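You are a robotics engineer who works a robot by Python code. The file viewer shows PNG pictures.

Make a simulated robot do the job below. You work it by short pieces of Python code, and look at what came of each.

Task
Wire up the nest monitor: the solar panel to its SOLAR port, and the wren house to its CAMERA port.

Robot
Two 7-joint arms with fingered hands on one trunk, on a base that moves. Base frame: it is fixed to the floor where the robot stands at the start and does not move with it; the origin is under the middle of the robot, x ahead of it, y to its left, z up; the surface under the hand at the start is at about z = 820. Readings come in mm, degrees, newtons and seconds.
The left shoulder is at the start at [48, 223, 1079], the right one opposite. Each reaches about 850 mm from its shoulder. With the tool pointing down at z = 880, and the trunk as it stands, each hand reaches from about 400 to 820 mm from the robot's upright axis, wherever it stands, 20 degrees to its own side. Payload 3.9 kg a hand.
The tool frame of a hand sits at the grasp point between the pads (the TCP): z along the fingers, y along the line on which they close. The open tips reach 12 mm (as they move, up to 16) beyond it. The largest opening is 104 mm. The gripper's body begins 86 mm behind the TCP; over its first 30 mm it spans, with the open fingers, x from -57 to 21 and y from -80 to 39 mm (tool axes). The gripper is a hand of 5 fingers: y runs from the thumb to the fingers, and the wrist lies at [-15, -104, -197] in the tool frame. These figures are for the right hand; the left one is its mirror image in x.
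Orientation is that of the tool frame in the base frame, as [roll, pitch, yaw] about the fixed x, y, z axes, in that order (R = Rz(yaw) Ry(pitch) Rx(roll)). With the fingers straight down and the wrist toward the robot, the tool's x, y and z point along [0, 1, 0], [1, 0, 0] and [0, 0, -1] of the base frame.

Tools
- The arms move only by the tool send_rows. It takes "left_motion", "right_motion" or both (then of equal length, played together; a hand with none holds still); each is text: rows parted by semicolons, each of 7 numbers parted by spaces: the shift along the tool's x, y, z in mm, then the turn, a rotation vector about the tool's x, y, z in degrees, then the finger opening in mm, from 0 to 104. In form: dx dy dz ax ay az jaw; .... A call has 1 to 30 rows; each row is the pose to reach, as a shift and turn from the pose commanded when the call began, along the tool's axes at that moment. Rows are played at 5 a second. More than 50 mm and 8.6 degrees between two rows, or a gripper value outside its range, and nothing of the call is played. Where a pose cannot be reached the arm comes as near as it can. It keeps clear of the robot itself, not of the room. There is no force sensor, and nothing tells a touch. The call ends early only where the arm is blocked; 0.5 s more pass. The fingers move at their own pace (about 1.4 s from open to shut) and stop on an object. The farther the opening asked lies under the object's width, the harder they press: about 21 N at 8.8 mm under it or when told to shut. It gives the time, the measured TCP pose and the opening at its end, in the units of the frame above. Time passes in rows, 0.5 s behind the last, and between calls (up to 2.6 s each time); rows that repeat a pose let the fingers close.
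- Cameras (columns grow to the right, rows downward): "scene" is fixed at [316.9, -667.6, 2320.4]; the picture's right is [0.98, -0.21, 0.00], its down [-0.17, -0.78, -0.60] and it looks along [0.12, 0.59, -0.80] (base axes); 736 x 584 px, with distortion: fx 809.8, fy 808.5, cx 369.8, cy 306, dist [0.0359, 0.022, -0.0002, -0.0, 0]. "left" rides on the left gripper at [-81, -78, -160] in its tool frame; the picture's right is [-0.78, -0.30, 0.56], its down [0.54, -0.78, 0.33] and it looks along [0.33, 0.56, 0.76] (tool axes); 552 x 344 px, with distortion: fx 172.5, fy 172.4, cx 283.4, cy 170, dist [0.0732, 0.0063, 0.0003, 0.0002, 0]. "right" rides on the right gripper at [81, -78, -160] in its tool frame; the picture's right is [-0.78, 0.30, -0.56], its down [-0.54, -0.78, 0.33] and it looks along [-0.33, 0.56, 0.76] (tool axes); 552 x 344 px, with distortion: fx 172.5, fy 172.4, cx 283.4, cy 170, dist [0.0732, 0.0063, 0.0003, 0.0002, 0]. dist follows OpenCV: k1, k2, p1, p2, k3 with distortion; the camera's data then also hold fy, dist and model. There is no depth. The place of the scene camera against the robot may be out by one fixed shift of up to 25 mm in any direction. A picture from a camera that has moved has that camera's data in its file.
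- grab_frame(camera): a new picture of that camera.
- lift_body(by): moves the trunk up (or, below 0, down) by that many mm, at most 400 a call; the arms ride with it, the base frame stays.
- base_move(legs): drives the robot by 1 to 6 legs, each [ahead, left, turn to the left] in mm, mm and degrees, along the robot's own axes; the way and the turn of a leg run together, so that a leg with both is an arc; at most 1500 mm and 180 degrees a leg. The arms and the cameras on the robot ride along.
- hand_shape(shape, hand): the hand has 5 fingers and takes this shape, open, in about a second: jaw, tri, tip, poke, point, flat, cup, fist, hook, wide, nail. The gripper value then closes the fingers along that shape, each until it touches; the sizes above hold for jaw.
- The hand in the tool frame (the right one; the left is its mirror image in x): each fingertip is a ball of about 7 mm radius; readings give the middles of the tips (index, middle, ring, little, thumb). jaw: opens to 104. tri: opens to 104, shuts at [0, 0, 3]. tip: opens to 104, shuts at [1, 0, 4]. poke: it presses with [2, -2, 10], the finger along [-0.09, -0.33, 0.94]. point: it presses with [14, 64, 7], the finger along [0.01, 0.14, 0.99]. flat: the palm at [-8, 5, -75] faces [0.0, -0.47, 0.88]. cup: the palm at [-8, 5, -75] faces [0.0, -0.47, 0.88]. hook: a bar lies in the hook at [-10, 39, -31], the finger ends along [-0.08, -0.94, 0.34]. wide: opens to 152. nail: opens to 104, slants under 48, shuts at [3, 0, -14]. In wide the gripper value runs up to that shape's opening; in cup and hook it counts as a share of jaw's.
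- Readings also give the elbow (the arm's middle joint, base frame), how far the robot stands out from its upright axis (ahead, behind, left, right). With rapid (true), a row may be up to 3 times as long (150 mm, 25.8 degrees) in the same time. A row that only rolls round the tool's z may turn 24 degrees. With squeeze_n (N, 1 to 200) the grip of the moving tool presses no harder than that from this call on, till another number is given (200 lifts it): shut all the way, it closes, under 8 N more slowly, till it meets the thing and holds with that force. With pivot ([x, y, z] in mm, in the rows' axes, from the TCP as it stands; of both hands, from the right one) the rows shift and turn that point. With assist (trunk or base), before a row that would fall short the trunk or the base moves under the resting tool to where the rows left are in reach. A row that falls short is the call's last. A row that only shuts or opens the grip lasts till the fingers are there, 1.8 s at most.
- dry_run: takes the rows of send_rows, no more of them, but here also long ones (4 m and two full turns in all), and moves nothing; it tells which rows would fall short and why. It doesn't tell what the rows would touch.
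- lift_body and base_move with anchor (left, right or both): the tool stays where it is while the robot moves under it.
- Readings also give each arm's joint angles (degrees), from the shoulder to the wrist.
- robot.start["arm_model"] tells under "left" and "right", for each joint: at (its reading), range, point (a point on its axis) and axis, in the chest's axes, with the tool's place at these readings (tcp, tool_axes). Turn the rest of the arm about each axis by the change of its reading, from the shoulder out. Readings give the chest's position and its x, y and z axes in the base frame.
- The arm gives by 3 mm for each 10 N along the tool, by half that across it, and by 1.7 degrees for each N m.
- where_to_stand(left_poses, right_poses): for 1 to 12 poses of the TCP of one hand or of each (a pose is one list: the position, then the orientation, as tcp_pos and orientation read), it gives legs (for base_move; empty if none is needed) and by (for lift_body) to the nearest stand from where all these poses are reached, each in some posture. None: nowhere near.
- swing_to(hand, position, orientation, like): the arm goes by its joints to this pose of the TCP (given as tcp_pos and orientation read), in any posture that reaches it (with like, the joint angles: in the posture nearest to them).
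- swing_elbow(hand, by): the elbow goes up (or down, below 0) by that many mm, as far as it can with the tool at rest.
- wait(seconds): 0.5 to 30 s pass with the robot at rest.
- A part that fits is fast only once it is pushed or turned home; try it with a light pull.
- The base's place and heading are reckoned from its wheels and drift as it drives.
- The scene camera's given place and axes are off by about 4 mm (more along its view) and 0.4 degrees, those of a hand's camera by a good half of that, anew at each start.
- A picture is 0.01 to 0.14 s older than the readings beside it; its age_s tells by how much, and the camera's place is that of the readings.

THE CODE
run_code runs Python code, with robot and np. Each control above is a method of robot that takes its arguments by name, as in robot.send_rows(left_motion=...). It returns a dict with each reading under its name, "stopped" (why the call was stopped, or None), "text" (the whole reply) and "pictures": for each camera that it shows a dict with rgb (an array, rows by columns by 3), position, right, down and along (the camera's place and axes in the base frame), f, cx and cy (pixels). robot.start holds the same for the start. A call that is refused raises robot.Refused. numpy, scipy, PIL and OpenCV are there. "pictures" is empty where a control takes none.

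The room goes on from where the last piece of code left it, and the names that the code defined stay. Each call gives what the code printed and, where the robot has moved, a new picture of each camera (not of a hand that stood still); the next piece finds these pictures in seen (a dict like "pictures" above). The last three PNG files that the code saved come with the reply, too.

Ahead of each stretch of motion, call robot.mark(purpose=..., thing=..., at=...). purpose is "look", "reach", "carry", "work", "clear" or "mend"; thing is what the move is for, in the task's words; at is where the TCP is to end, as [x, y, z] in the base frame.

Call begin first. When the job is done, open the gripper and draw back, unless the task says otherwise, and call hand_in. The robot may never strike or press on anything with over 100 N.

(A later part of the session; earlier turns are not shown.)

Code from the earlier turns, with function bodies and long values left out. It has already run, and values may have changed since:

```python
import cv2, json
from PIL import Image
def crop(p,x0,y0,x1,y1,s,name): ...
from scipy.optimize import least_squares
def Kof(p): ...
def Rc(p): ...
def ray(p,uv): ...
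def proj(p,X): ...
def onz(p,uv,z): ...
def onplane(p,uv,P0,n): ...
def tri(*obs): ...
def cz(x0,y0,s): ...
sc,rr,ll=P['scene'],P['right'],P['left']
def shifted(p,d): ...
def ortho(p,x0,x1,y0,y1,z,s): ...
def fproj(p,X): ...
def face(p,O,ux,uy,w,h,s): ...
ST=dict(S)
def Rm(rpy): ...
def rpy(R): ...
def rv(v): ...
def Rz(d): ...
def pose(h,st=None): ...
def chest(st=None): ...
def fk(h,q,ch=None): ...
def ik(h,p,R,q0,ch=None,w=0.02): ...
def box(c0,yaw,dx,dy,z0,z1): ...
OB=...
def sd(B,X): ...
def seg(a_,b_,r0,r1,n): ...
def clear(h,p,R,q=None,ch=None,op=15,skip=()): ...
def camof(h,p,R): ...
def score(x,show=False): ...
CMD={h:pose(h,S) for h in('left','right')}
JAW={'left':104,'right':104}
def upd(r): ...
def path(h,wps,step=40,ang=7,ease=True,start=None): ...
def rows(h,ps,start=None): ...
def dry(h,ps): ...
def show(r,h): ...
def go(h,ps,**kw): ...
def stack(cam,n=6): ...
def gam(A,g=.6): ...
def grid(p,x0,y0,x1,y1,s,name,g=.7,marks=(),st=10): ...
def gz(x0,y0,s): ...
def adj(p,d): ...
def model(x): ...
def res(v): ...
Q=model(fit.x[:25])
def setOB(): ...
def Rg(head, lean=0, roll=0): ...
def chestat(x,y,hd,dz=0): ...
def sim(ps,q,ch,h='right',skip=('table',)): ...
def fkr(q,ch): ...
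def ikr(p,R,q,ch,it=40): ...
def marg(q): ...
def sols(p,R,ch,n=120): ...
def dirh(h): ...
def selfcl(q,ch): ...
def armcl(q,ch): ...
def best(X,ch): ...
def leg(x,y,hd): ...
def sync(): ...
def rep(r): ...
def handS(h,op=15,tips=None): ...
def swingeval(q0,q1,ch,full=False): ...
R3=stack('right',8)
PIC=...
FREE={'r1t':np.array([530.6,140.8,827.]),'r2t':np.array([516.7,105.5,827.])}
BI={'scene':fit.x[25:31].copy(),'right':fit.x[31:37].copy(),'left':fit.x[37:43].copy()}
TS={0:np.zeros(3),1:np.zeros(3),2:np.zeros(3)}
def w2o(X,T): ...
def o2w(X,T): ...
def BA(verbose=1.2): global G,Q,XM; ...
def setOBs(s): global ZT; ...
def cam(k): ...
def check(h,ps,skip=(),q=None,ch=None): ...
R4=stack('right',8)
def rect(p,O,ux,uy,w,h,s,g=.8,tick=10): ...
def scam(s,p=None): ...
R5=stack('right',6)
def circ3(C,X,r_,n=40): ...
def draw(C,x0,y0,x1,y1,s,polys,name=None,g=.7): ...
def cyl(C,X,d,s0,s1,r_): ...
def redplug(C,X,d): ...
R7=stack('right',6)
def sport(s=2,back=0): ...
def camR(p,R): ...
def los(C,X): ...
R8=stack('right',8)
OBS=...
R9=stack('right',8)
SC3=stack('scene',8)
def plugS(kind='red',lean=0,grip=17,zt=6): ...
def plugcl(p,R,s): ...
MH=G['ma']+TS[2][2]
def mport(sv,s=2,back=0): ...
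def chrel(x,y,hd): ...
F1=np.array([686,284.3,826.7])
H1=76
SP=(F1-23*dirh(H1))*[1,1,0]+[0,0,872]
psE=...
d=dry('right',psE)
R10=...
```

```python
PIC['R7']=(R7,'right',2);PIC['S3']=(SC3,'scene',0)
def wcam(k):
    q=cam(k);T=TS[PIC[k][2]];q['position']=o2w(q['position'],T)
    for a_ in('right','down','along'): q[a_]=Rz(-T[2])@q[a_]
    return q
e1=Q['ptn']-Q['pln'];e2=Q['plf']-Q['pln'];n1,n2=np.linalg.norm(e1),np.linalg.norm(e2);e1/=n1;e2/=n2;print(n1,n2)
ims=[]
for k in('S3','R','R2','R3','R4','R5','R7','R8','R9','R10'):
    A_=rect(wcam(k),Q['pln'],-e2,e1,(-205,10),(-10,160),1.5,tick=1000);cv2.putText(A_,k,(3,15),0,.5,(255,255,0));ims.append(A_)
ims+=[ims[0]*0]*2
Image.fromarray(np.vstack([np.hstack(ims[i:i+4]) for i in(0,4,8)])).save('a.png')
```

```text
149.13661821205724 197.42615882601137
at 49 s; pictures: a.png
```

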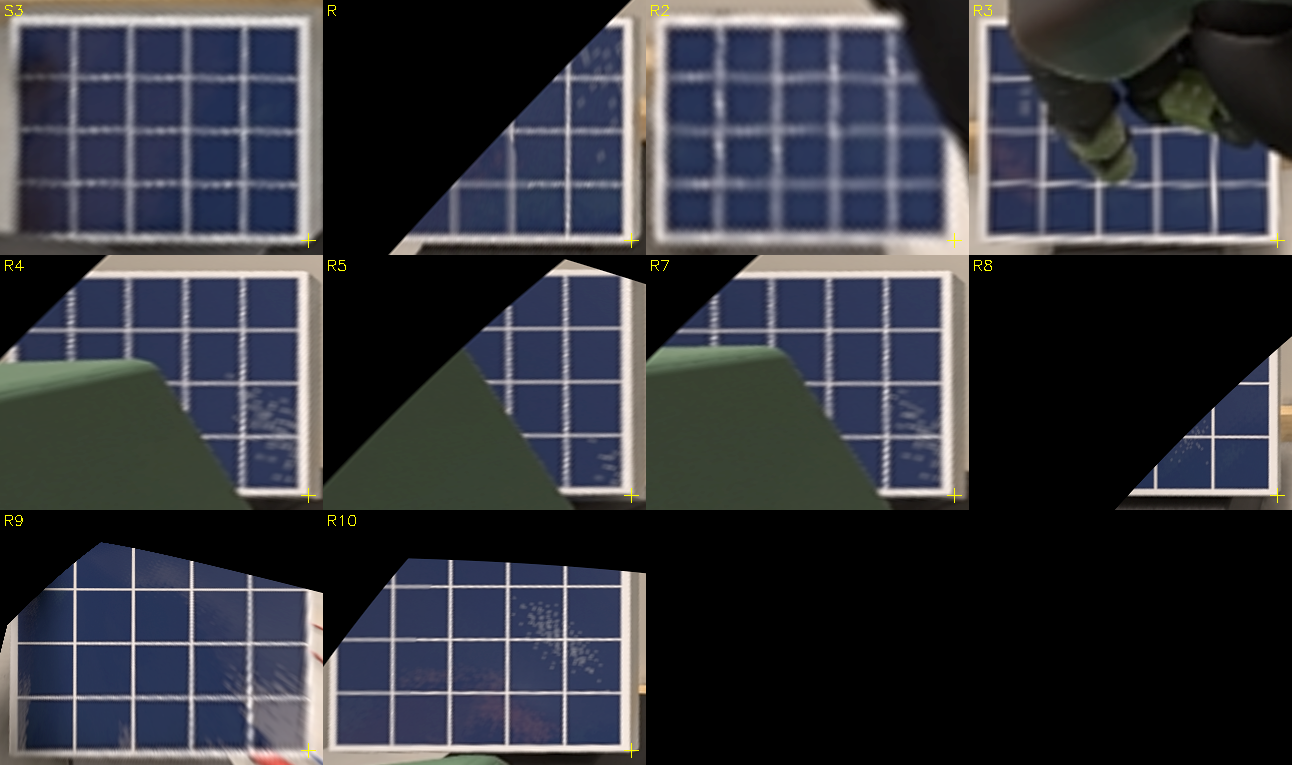

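```python
vis={'S3':[(i,j) for i in(1,2,3) for j in(1,2,3,4)],'R':[(1,1),(2,1),(1,2)],'R2':[(i,j) for i in(1,2,3) for j in(1,2,3,4) if (i,j)!=(3,1)],'R3':[(1,1),(1,2),(1,4)],
 'R4':[(1,1),(2,1),(3,1),(3,2),(3,3),(2,2)],'R5':[(1,1),(2,1),(3,1),(2,2)],'R7':[(1,1),(2,1),(3,1),(3,2),(3,3),(2,2)],'R8':[(1,1)],'R9':[(i,j) for i in(1,2,3) for j in(1,2,3,4)],'R10':[(i,j) for i in(1,2,3) for j in(1,2,3,4)]}
def crossing(C,X,w=11):
    for _ in range(3):
        A_=face(C,X,e2,e1,(-w,w+.01),(-w-.01,w),4)[...,0].astype(float);n=A_.shape[0];t=np.arange(n)/4-w;o=np.abs(t)>4.5
        def cen(pf):
            pf=pf-np.percentile(pf,30);pf=np.maximum(pf-.25*pf.max(),0);return (pf*t[:len(pf)]).sum()/pf.sum()
        X=X+e2*cen(A_[o].mean(0))-e1*cen(A_[:,o].mean(1))
    return X
OBS=[o for o in OBS if not o[1].startswith('g')]
for k,L in vis.items():
    C=wcam(k)
    for i,j in L:
        X=Q['pln']+e1*(2.5+35.6*i)+e2*(3.5+38.4*j);X2=crossing(C,X);FREE.setdefault('g%d%d'%(i,j),X);OBS.append((k,'g%d%d'%(i,j),tuple(fproj(C,X2[None])[0]),.3))
# rounded corners of the boxes count less
OBS=[o if len(o)>3 else o+((1.0,) if o[1][0] in 'ms' else (.6,)) for o in OBS]
BA(1.3);setOBs(2)
```

```text
{'zt': 821.4, 'mx': 500.3, 'my': 253.0, 'ma': 9.6, 'mL': 276.7, 'mD': 117.2, 'mH': 194.0, 'sx': 689.1, 'sy': 372.2, 'sa': -0.9, 'sW': 116.5, 'sD': 126.5, 'sH': 81.1, 'wx': 486.2, 'wy': 626.2, 'wa': 0.6, 'wW': 118.4, 'wD': 128.8, 'wH': 266.2, 'plx': 20.0, 'plz': 102.2, 'ptx': 105.7, 'ptz': 224.2, 'py0': -40.4, 'py1': 156.9}
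bias {'scene': [13.54, 1.58, 4.51, 0.12, -0.08, -0.1], 'right': [2.71, 2.62, -1.01, -0.02, -0.09, 0.33], 'left': [0.27, 0.99, 2.46, 0.18, -0.02, 0.06]}
T {0: [0.0, 0.0, 0.0], 1: [-4.79, -12.44, -0.22], 2: [-3.6, -12.62, -0.33]}
{'r1t': [530.9, 142.0, 824.0], 'r2t': [516.9, 105.9, 823.0], 'g11': [730.3, 373.0, 956.0], 'g12': [730.9, 410.9, 955.9], 'g13': [731.6, 448.9, 955.9], 'g14': [732.2, 487.0, 955.9], 'g21': [750.5, 372.6, 984.9], 'g22': [751.2, 410.6, 984.9], 'g23': [751.9, 448.5, 984.9], 'g24': [752.5, 486.6, 984.8], 'g31': [770.6, 372.2, 1013.7], 'g32': [771.3, 410.2, 1013.7], 'g33': [772.0, 448.1, 1013.6], 'g34': [772.8, 486.2, 1013.4]}
out []
pn {'R': [0.1, 0.1, -0.1, -0.0, -0.0, 0.0], 'L0': [0.1, 0.1, 0.0, 0.0, -0.0, 0.0], 'L1': [-0.0, 0.0, 0.2, 0.0, 0.0, 0.0], 'R2': [-0.0, 0.0, 0.1, -0.0, 0.0, -0.0], 'R3': [0.1, -0.0, -0.2, 0.0, -0.0, 0.1], 'R4': [0.2, -0.1, 0.2, 0.0, 0.0, 0.0], 'R5': [-0.2, -0.3, 0.2, -0.0, 0.1, 0.0], 'R8': [-0.5, 0.4, 0.2, 0.0, 0.0, 0.0], 'R9': [0.2, -0.0, -0.4, -0.0, -0.0, -0.0], 'R10': [0.2, -0.2, -0.2, -0.1, -0.0, 0.0], 'R7': [0.1, 0.4, 0.1, 0.0, -0.0, -0.1]}
at 49 s; pictures: none, as the robot has not moved
```

```python
def rcam(pic): return adj(pic,BI['right'])
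p,R=pose('right');tips=p+np.array(ST['right_fingertips'])@R.T;C=rcam(R10)
def boxp(C,X,d,s0,s1,w,h,roll=0):
    u=np.cross([0,0,1.],d);u/=np.linalg.norm(u);v=np.cross(d,u);u,v=rv(d*roll)@u,rv(d*roll)@v
    c8=lambda s:[X+d*s+u*a_*w/2+v*b_*h/2 for a_,b_ in((1,1),(1,-1),(-1,-1),(-1,1),(1,1))]
    P0,P1=np.array(c8(s0)),np.array(c8(s1));return [fproj(C,P0),fproj(C,P1)]+[fproj(C,np.array([P0[i],P1[i]])) for i in range(4)]
def blueplug(C,X,d,w=12,h=15,mw=8,mh=12,roll=0): return boxp(C,X,d,-26,0,w,h,roll)+boxp(C,X,d,0,12,mw,mh,roll)
B2=np.array([698.5,266.5,828.]);B1=np.array([657.5,278,828.]);F1=np.array([685.3,283,826.7])
ims=[]
for C,bx_ in((rcam(R10),(250,180,310,250)),(cam('R8'),(180,165,250,235)),(scam(2,SC3),(415,328,455,368))):
    pl=blueplug(C,B2,dirh(81))+blueplug(C,B1,dirh(104))+redplug(C,F1,dirh(76))
    if not ims: pl+=[circ3(C,tips[i],7) for i in(0,4)]
    s=560/(bx_[3]-bx_[1]);ims.append(np.vstack([draw(C,*bx_,s,pl)[:560],grid(C,*bx_,s,None)[:560]]))
Image.fromarray(np.hstack(ims)).save('a.png')
```

```text
at 49 s; pictures: a.png
```

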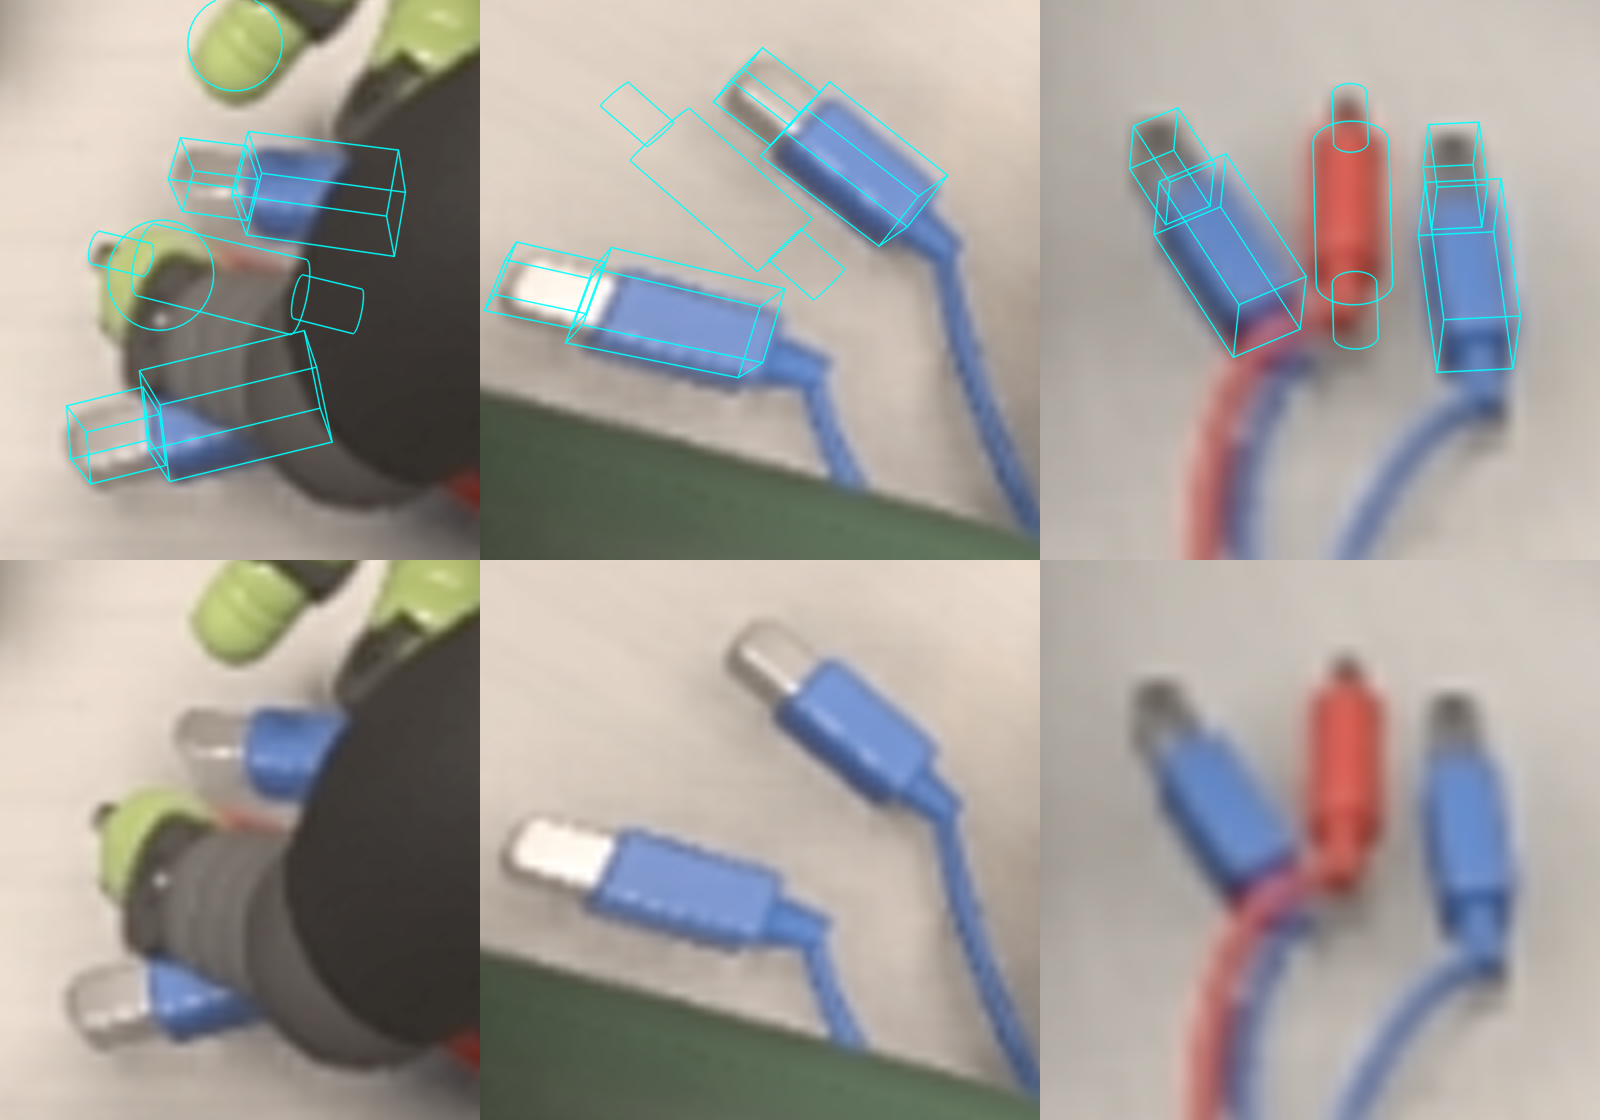

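```python
robot.mark(purpose='mend',thing='blue plugs that crowd the dropped red plug',at=[682,257,842])
R=Rg(75,45);u=R[:,1];off=pose('right')[0]-CMD['right'][0]
p1=np.array([677.2,258.6,841.5])-off*[1,1,.5]
ps=[(p1+[1.5,1.5,19],R,24),(p1+[0,0,8],R,24),(p1+[0,0,2],R,24),(p1,R,24)]
r=go('right',ps);print(r['right_fingertips'])
Ra=stack('right',4);grid(Ra,230,160,330,250,9,'a.png')
```

```text
t 50.2 stopped: None tcp [677.6, 258.3, 845.4] [179.7, -45.5, 75.2] open 24.4 q [33.6, 69.2, -71.1, 91.5, -15.7, -10.0, 149.6] elbow [336.9, -6.1, 1145.5]
  meas-cmd [0.8 0.3 4.5] [ 0.4 -0.3 -0. ]
[[0.8, 17.8, 3.9], [-8.7, -4.3, -46.7], [-24.6, -7.5, -54.8], [-36.5, -8.2, -62.2], [2.2, -19.0, 3.4]]
at 50 s; pictures: scene, right, a.png
```

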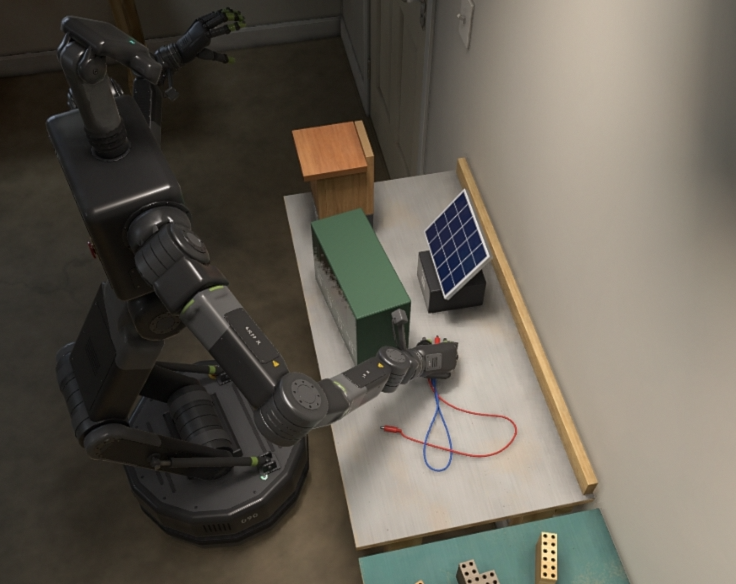

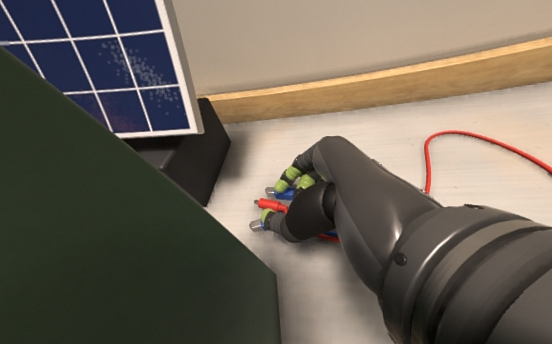

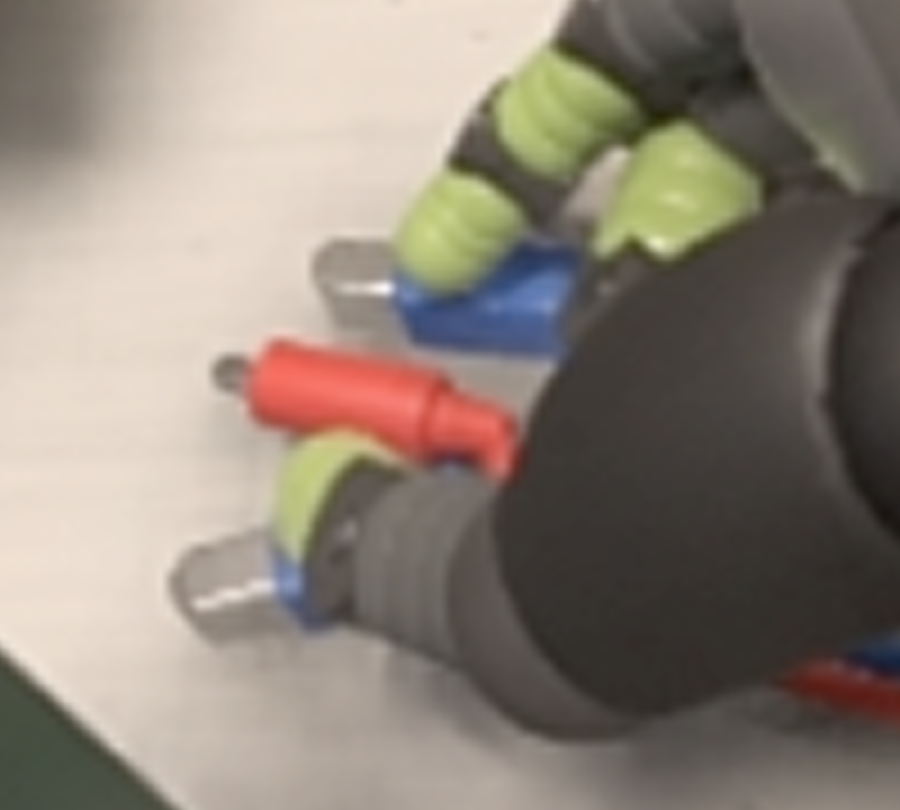

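```python
p,R=CMD['right'];u=R[:,1]
ps=[(p+u*1.5,R,32),(p+u*3,R,41),(p+u*4.5+[0,0,-.5],R,50),(p+u*5+[0,0,-1],R,56),(p+u*5+[0,0,-1],R,56),(p+u*5+[0,0,7],R,56),(p+u*5+[0,0,13],R,56)]
r=go('right',ps);print(r['right_fingertips'])
Rb=stack('right',6);grid(Rb,230,160,330,250,9,'a.png');SC4=stack('scene',6);grid(SC4,400,310,480,400,9,'b.png')
```

```text
t 52.4 stopped: None tcp [681.3, 256.9, 854.1] [179.7, -45.1, 75.2] open 58.3 q [37.4, 70.4, -74.6, 92.5, -12.0, -10.3, 147.5] elbow [339.7, -10.4, 1156.9]
  meas-cmd [-0.4  0.2  0.2] [ 0.  -0.2 -0. ]
[[-0.6, 34.6, 4.4], [-8.7, -4.3, -46.7], [-24.6, -7.5, -54.8], [-36.5, -8.2, -62.2], [-0.3, -36.2, 4.0]]
at 52 s; pictures: scene, right, a.png, b.png
```

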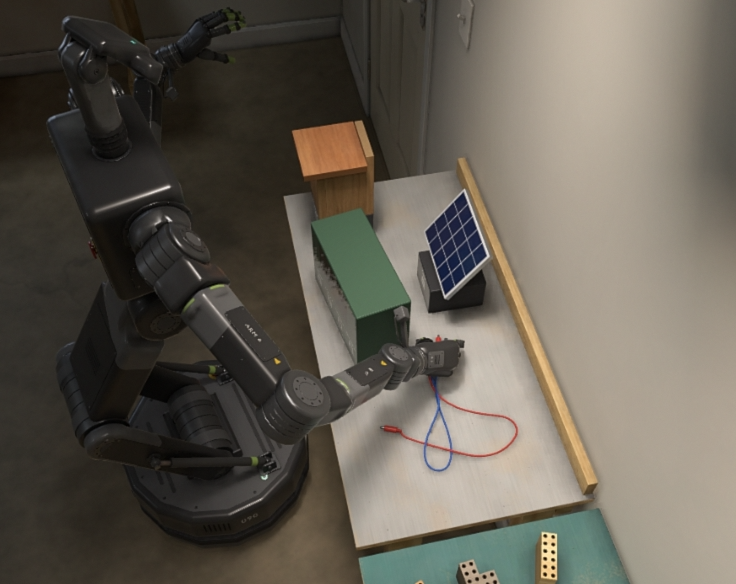

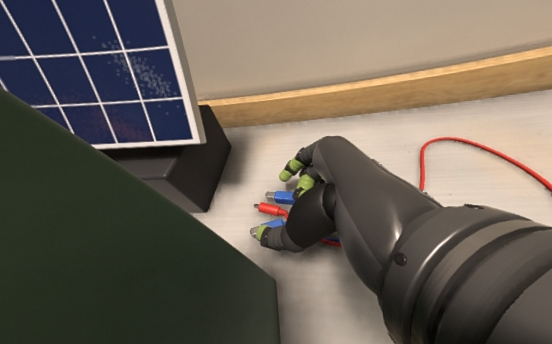

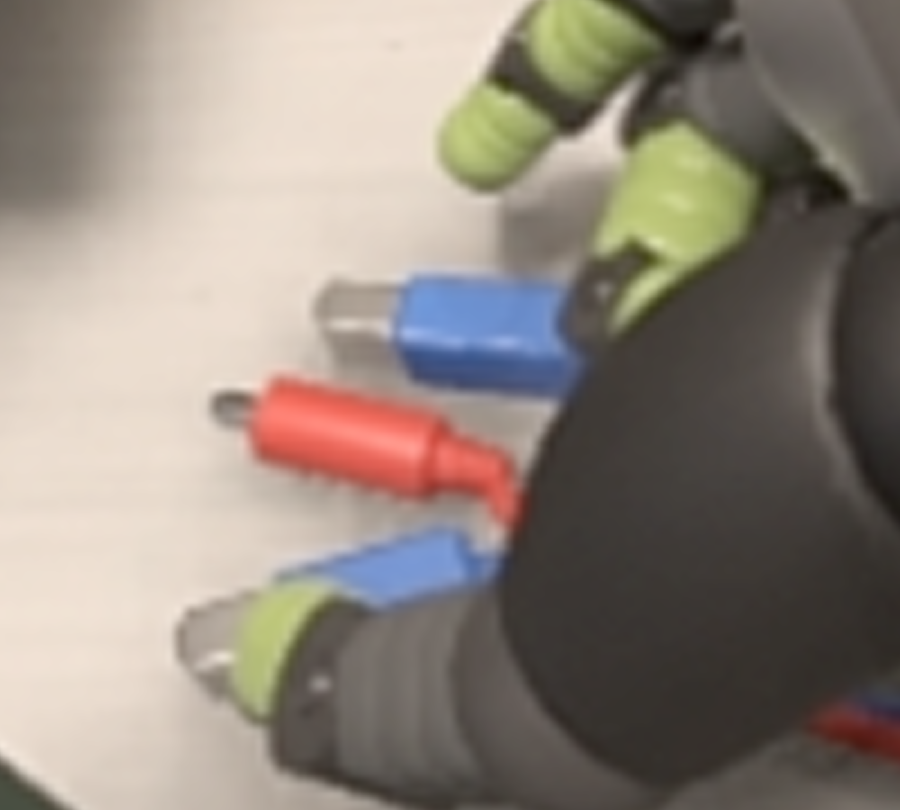

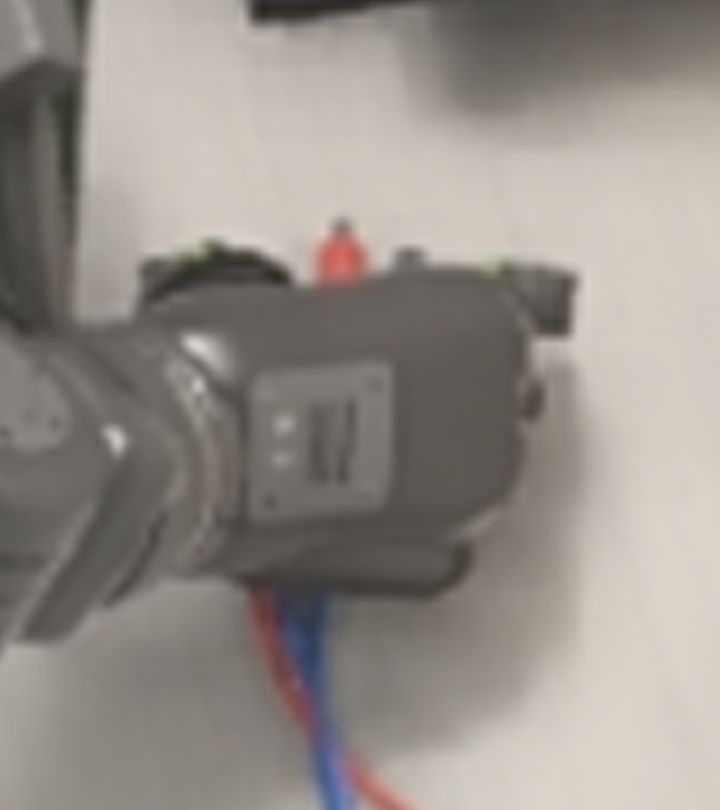

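```python
Image.fromarray(np.hstack([rect(rcam(q),[680,265,828],[0,-1,0],[1,0,0],(-40,30),(-45,40),7,tick=10) for q in(Ra,Rb)])).save('a.png')
def dvec(h,pt): return Rz(h)@rv([0,-pt,0])@[1,0,0.]
F1=np.array([684.5,281.5,826.7]);B2=np.array([698,266,828.]);B1=np.array([652,277,828.])
ims=[]
for C,bx_ in((rcam(Ra),(245,175,305,240)),(rcam(Rb),(245,180,305,245)),(scam(2,SC3),(418,328,455,368))):
    pl=blueplug(C,B2,dirh(81),11,14)+blueplug(C,B1,dirh(104),11,14)+redplug(C,F1,dvec(76,-18))
    s=560/(bx_[3]-bx_[1]);ims.append(draw(C,*bx_,s,pl)[:559])
Image.fromarray(np.hstack(ims)).save('b.png')
```

```text
at 52 s; pictures: a.png, b.png
```

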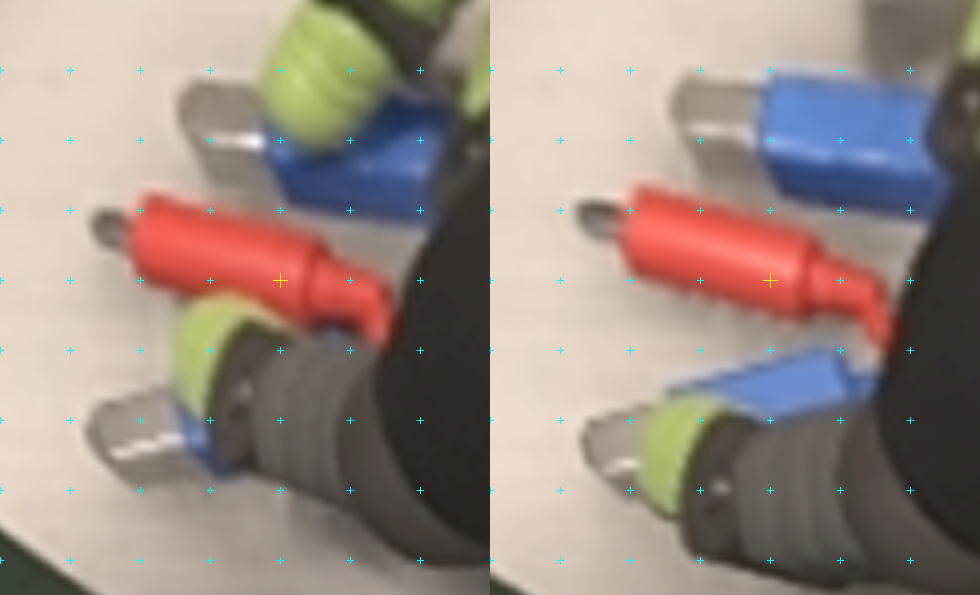

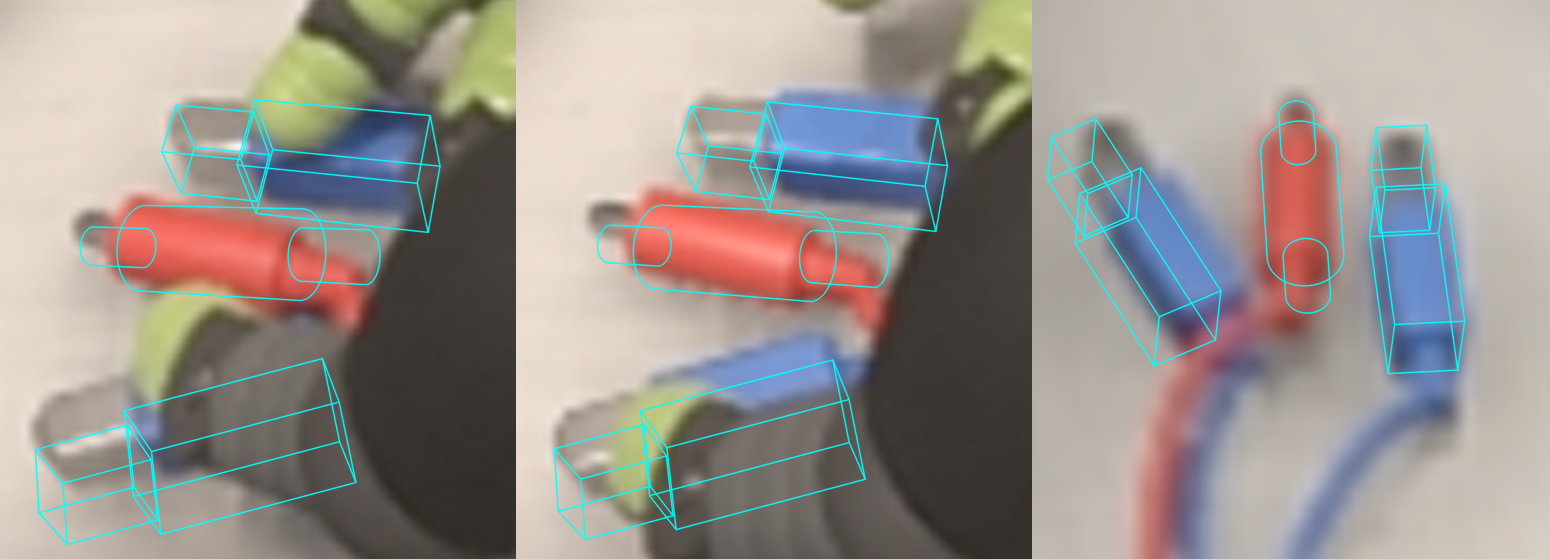

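```python
def colmap(C,kind):
    A_=C['rgb'].astype(float);r_,g_,b_=A_[...,0],A_[...,1],A_[...,2]
    return (r_-(g_+b_)/2) if kind=='red' else (b_-(g_*.3+r_*.7))
def contour(C,kind,box_,lev,s=8):
    x0_,y0_,x1_,y1_=box_;M=np.array([[1/s,0,x0_],[0,1/s,y0_]],float)
    m=cv2.warpAffine(colmap(C,kind).astype(np.float32),M,((x1_-x0_)*s,(y1_-y0_)*s),flags=cv2.INTER_CUBIC|cv2.WARP_INVERSE_MAP)
    cs,_=cv2.findContours((m>lev).astype(np.uint8),cv2.RETR_EXTERNAL,cv2.CHAIN_APPROX_NONE);c_=max(cs,key=cv2.contourArea)[::4,0].astype(float)
    c_=c_[(c_[:,0]>1)&(c_[:,1]>1)&(c_[:,0]<m.shape[1]-2)&(c_[:,1]<m.shape[0]-2)]
    return c_/s+[x0_,y0_]
def pdist(poly,U):
    a_=poly[:-1];d=poly[1:]-a_;n=np.c_[d[:,1],-d[:,0]];L=np.linalg.norm(n,axis=1);k=L>1e-6;n=n[k]/L[k,None];a_=a_[k]
    if ((poly.mean(0)-a_)*n).sum(1).mean()>0: n=-n
    return ((U[:,None]-a_[None])*n[None]).sum(2).max(1)
def hull64(U):
    idx=cv2.convexHull(U.astype(np.float32),returnPoints=False)[:,0];H=U[idx];return np.vstack([H,H[:1]])
def cone(C,X,d,s0,s1,r0,r1):
    u=np.cross(d,[0,0,1.]);u/=np.linalg.norm(u);v=np.cross(d,u);t=np.linspace(0,2*np.pi,48,endpoint=False)[:,None];ring=np.cos(t)*u+np.sin(t)*v
    return hull64(fproj(C,np.vstack([X+d*s0+ring*r0,X+d*s1+ring*r1])))
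RD=[5.8,26.5]
def redplug(C,X,d,rd=None):
    r_,L=rd if rd is not None else RD
    return [cone(C,X,d,-L,0,r_,r_),cone(C,X,d,-L-10,-L,3.2,4.),cone(C,X,d,0,9.5,2.75,2.75)]
def fitred(views,x0_,prior=None,dims=False):
    def f(x):
        r=[]
        for C,U in views:
            pl=redplug(C,x[:3],dvec(x[3],x[4]),x[5:7] if dims else None);r.append(np.minimum(pdist(pl[0],U),pdist(pl[1],U))/.3/3)
        if prior: r.append(prior(x))
        return np.concatenate(r)
    ft=least_squares(f,x0_,loss='cauchy',f_scale=.5,diff_step=None,x_scale=1.);return ft.x
def showfit(views,boxes,polys,name='a.png',H=560):
    ims=[]
    for (C,U),bx_,pl in zip(views,boxes,polys):
        s=H/(bx_[3]-bx_[1]);im=draw(C,*bx_,s,pl)[:H-1]
        for u in U: cv2.circle(im,tuple(int(v) for v in np.round((u-bx_[:2])*s)),1,(255,255,0),-1)
        ims.append(im)
    Image.fromarray(np.hstack(ims)).save(name)
# size of the red plug, from the first pictures
vs=[(cam('R4'),contour(R4,'red',(240,193,262,217),80)),(cam('R5'),contour(R5,'red',(256,186,287,212),70)),(cam('R3'),contour(R3,'red',(143,295,169,313),85))]
x=fitred(vs,[532,126,827,158.5,0,6,27],dims=True);print(x.round(2))
showfit(vs,[(235,185,280,225),(250,180,295,220),(138,285,183,325)],[redplug(C,x[:3],dvec(*x[3:5]),x[5:]) for C,U in vs],'a.png',460)
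vs=[(rcam(Ra),contour(Ra,'red',(252,192,284,214),90)),(rcam(Rb),contour(Rb,'red',(252,196,284,220),90)),(scam(2,SC3),contour(SC3,'red',(432,333,442,349),70))]
x=fitred(vs,[686,283,827,76,-10]);print(x.round(2))
showfit(vs,[(248,185,293,225),(248,188,293,228),(425,330,450,355)],[redplug(C,x[:3],dvec(*x[3:5])) for C,U in vs],'b.png',460)
```

```text
[536.3 125.3 824.5 161.7  -9.    4.9  22.4]
[688.1 282.9 824.8  64.8 -21.7]
at 52 s; pictures: a.png, b.png
```

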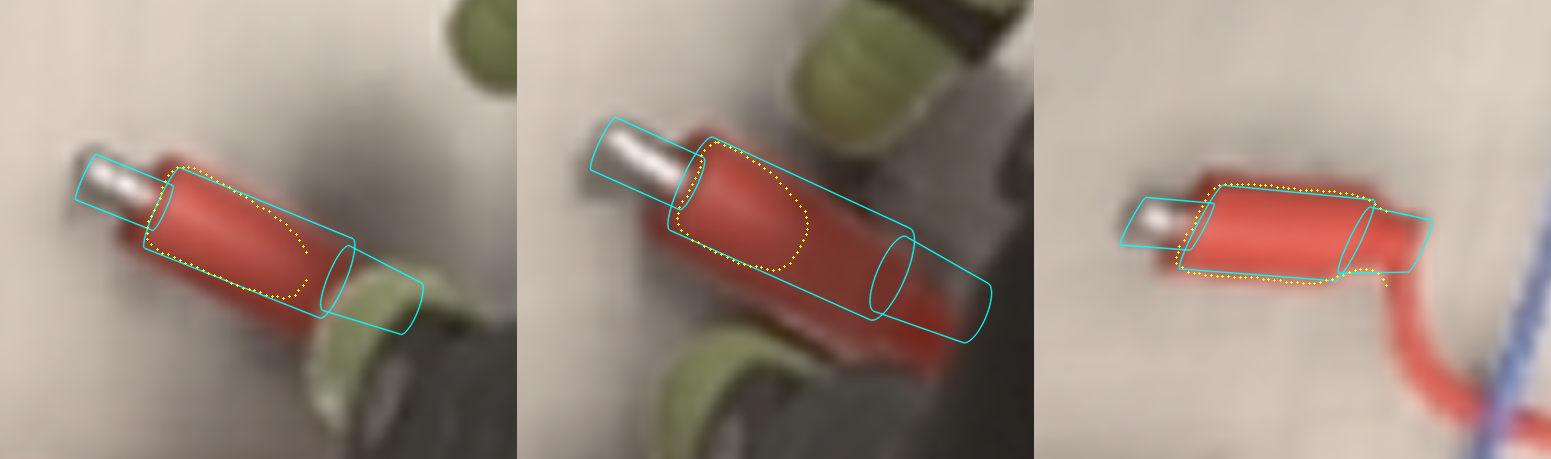

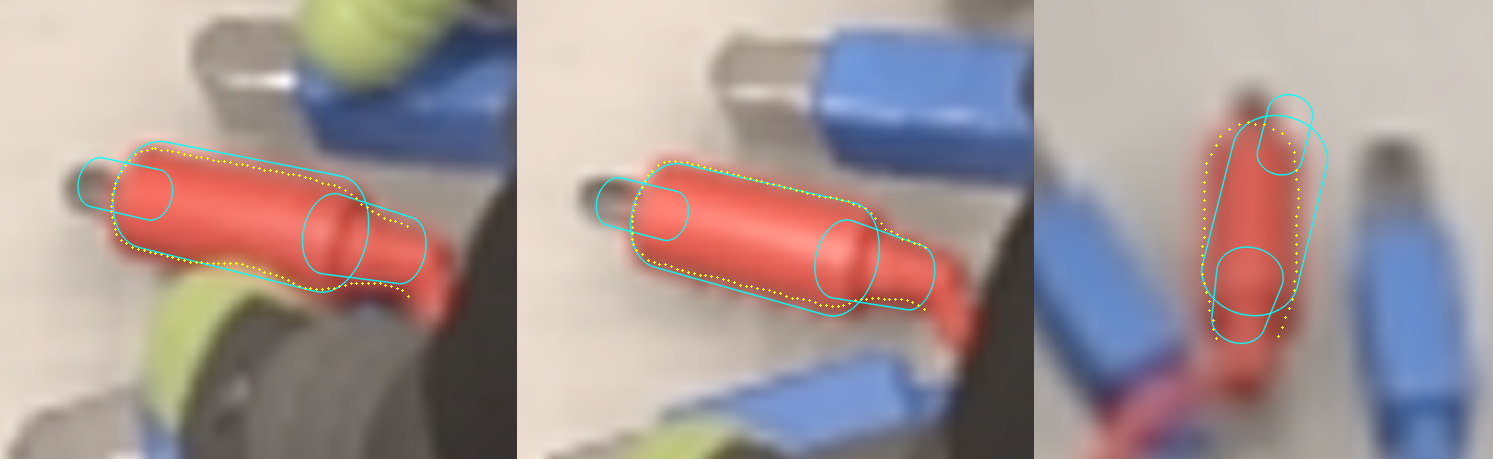

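```python
def colmap(C,kind):
    A_=C['rgb'].astype(float);r_,g_,b_=A_[...,0],A_[...,1],A_[...,2];t=r_+g_+b_+25
    return 100*((r_-(g_+b_)/2)/t if kind=='red' else (b_-(g_*.3+r_*.7))/t)
vs=[(cam('R4'),contour(R4,'red',(240,193,262,217),15)),(cam('R5'),contour(R5,'red',(256,186,287,212),15)),(cam('R3'),contour(R3,'red',(143,295,169,313),15))]
x=fitred(vs,[532,126,827,158.5,0,6,27],dims=True);print([round(v,2) for v in x])
showfit(vs,[(235,185,280,225),(250,180,295,220),(138,285,183,325)],[redplug(C,x[:3],dvec(*x[3:5]),x[5:]) for C,U in vs],'a.png',460)
vs=[(rcam(Rb),contour(Rb,'red',(252,196,284,220),15)),(scam(2,SC3),contour(SC3,'red',(432,333,442,349),12))]
x=fitred(vs,[686,283,827,76,-10,6,26.5],dims=True,prior=lambda x:np.array([(x[2]-826.6)/.3,(x[6]-26.5)/.3]));print([round(v,2) for v in x])
showfit(vs,[(248,188,293,228),(425,330,450,355)],[redplug(C,x[:3],dvec(*x[3:5]),x[5:]) for C,U in vs],'b.png',460)
```

```text
[np.float64(535.8), np.float64(125.79), np.float64(823.14), np.float64(158.31), np.float64(-2.02), np.float64(6.46), np.float64(24.89)]
[np.float64(685.34), np.float64(281.66), np.float64(830.73), np.float64(68.46), np.float64(-14.62), np.float64(6.22), np.float64(26.5)]
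at 52 s; pictures: a.png, b.png
```

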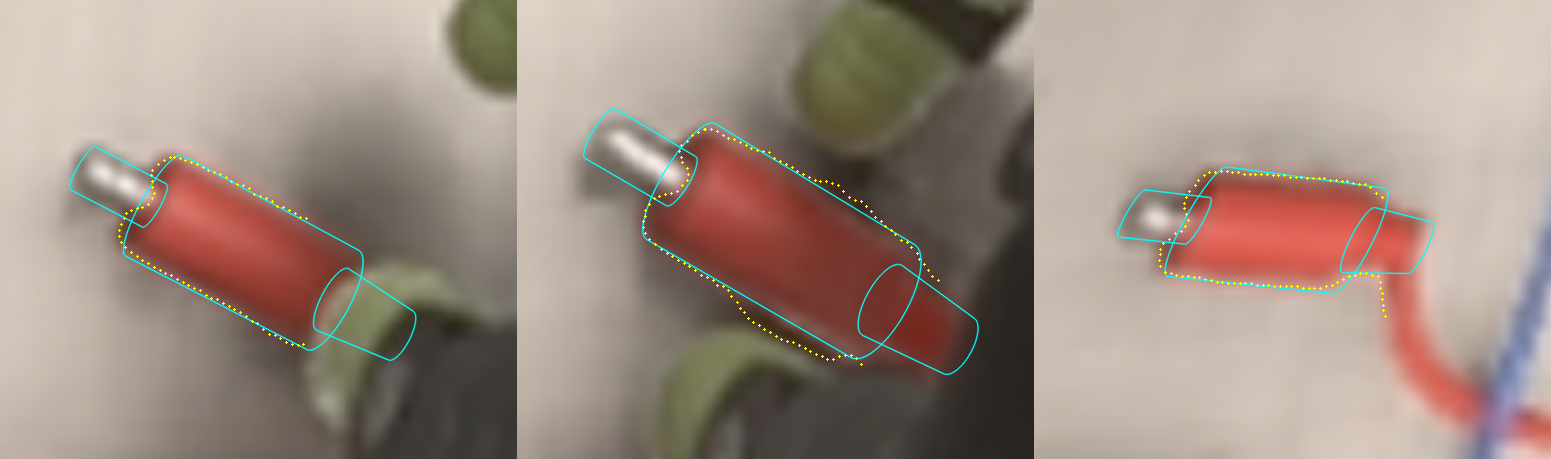

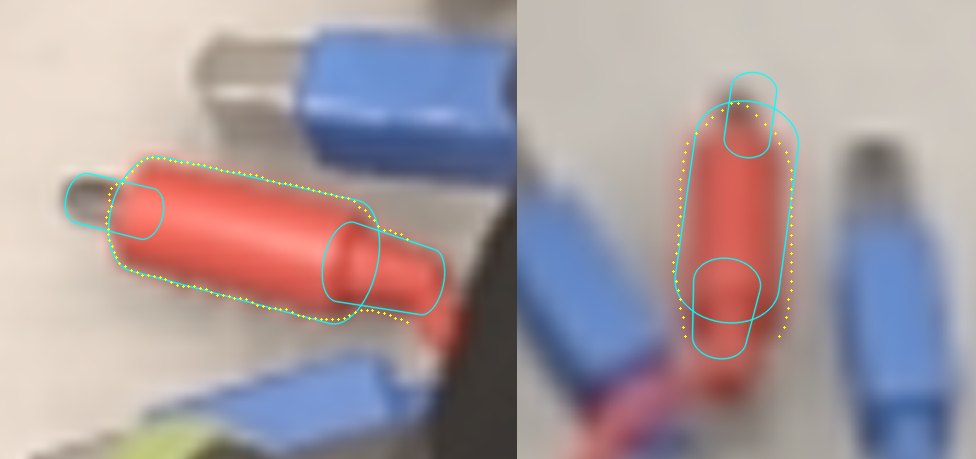

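```python
C0=rcam(R10);p_,R_=pose('right',next(x for x in [dict(right_tcp_pos=[680.8,262.6,873.2],right_orientation=[179.8,-45.1,76.1])]))
CT=R_.T@(C0['position']-p_);CA=Rc(C0)@R_;print(CT,CA.round(2))
def cambox(p,R):
    g=np.array([[a_,b_,c_] for a_ in(-15,0,15) for b_ in(-15,0,15) for c_ in(2,-12,-26)],float);X=p+(CT+g@CA)@R.T
    return {k:round(float(sd(Bx,X).min()),1) for k,Bx in OB.items() if sd(Bx,X).min()<40}
F1=np.array([686.7,283.5,826.7]);H1=75
for ln in(45,47):
  for z in(841,830):
    p=(F1-10.2*dirh(H1))*[1,1,0]+[0,0,z];print(ln,z,cambox(p,Rg(H1,ln)),clear('right',p,Rg(H1,ln),op=38))
grid(SC4,380,295,430,345,16,'a.png',marks=fproj(scam(2),pose('right')[0]+(CT+np.array([[a_,b_,c_] for a_ in(-15,15) for b_ in(-15,15) for c_ in(2,-26)])@CA)@pose('right')[1].T))
```

```text
[  75.4  -80.2 -160.9] [[-0.8  0.3 -0.6]
 [-0.5 -0.8  0.3]
 [-0.3  0.6  0.8]]
45 841 {'mon': 2.8} {'table': (11, 8), 'mon': (-2, 49)}
45 830 {'mon': 2.8} {'table': (0, 8), 'mon': (-2, 49)}
47 841 {'mon': 7.8} {'table': (11, 8), 'mon': (3, 49)}
47 830 {'mon': 7.8} {'table': (0, 8), 'mon': (3, 49)}
at 52 s; pictures: a.png
```

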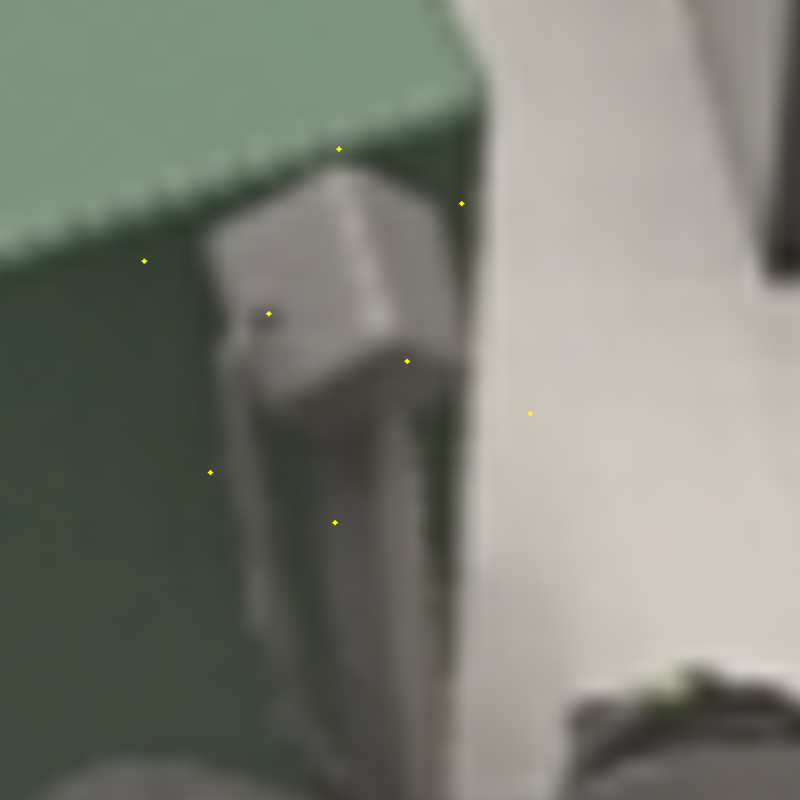

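```python
for pic,pp,oo in((rr,[434.7,-43.9,1264.0],[-179.9,0,90.1]),(R3,[564.7,310,1125.2],[-174.9,12,156.1]),(R4,[546.8,119.6,879.9],[180,0,157.4]),(R8,[678.8,208.2,906.9],[179.8,-.3,89.9]),(R9,[662.7,416.6,924.7],[-176,.1,-1.4]),(R10,[680.8,262.6,873.2],[179.8,-45.1,76.1])):
    print(Rm(oo).T@(pic['position']-pp),end=' ')
R=Rg(H1,46);u=R[:,1];pb=(F1-10.5*dirh(H1))*[1,1,0]+u*1.0
Z=lambda z:np.array([0,0,z],float)
pc=CMD['right'][0]
ps=[((pb*[1,1,0]+pc*[1,1,0])/2+Z(853),R,30),(pb+Z(851),R,8),(pb+Z(848),R,0),(pb+Z(844),R,0),(pb+Z(841),R,0),(pb+Z(840.5),R,0)]
r=go('right',ps);print(r['right_fingertips'])
Rc1=stack('right',4);grid(Rc1,230,160,330,250,9,'a.png')
```

```text
[  78.9  -79.4 -160.9] [  80.6  -77.2 -158.9] [  81.1  -78.2 -159.1] [  80.9  -76.9 -160.2] [  80.7  -78.6 -158.9] [  78.5  -78.4 -159.5] t 54.0 stopped: None tcp [685.7, 273.1, 841.3] [179.6, -45.9, 75.3] open 9.9 q [35.0, 66.8, -72.0, 90.3, -13.6, -10.9, 147.6] elbow [344.7, 0.3, 1135.4]
  meas-cmd [0.8 0.  0.8] [-0.2 -0.2  0. ]
[[0.9, 11.6, 4.4], [-8.7, -4.3, -46.7], [-24.6, -7.5, -54.8], [-36.5, -8.2, -62.2], [1.3, -14.4, 2.9]]
at 55 s; pictures: scene, right, a.png
```

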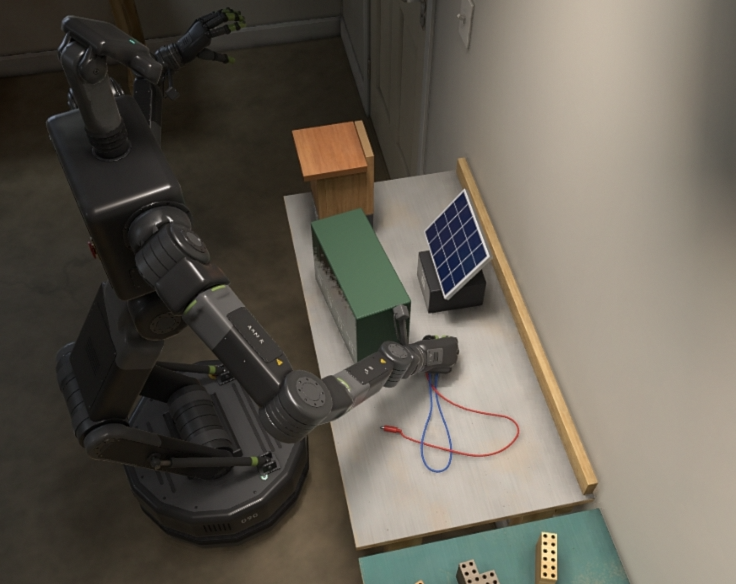

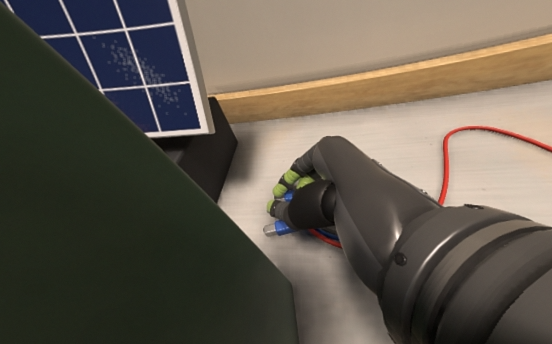

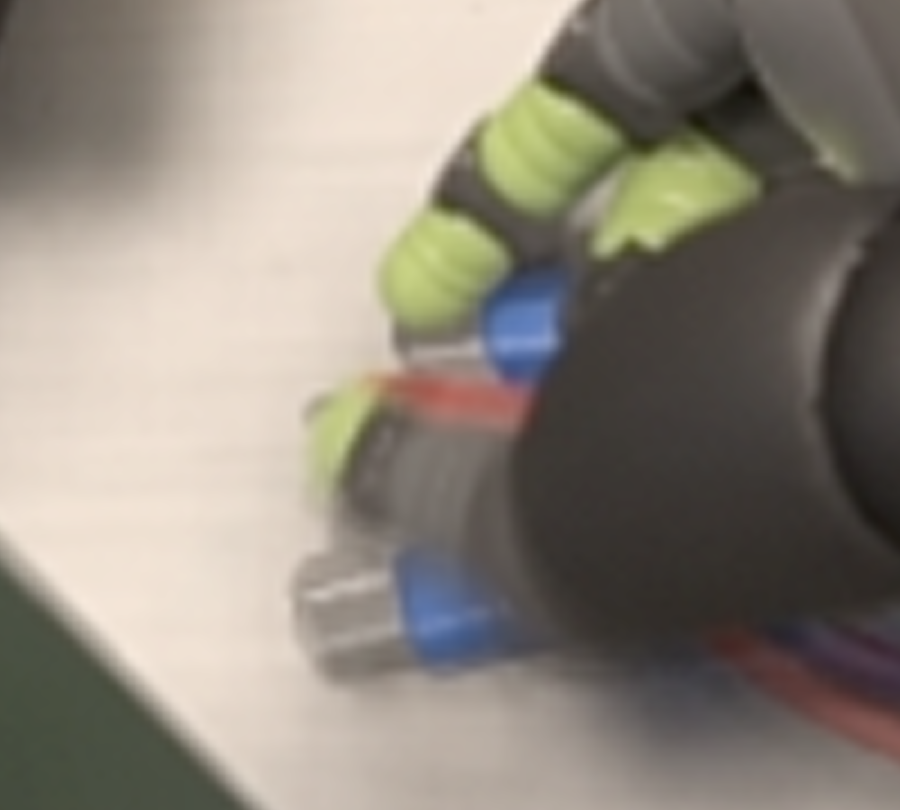

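```python
Rc2=stack('right',6);C=rcam(Rc2);p,R=pose('right');tips=p+np.array(ST['right_fingertips'])@R.T;print(tips)
print(R.T@(Rc2['position']-p))
pl=blueplug(C,B2,dirh(81),11,14)+blueplug(C,np.array([656,277,828.]),dirh(104),11,14)+redplug(C,F1,dvec(75,0),[6,25])+[circ3(C,tips[i],7) for i in(0,4)]
Image.fromarray(np.hstack([draw(C,250,175,315,245,10,pl),grid(C,250,175,315,245,10,None)])).save('a.png')
SC5=stack('scene',6);Image.fromarray(np.hstack([grid(q,375,320,530,480,4.5,None) for q in(SC4,SC5)])).save('b.png')
```

```text
[[697.9 273.8 838.9]
 [671.2 236.  867.5]
 [663.8 220.5 861.7]
 [659.6 207.6 858.3]
 [672.6 279.7 840.1]]
[  80.6  -77.7 -159.8]
at 56 s; pictures: a.png, b.png
```

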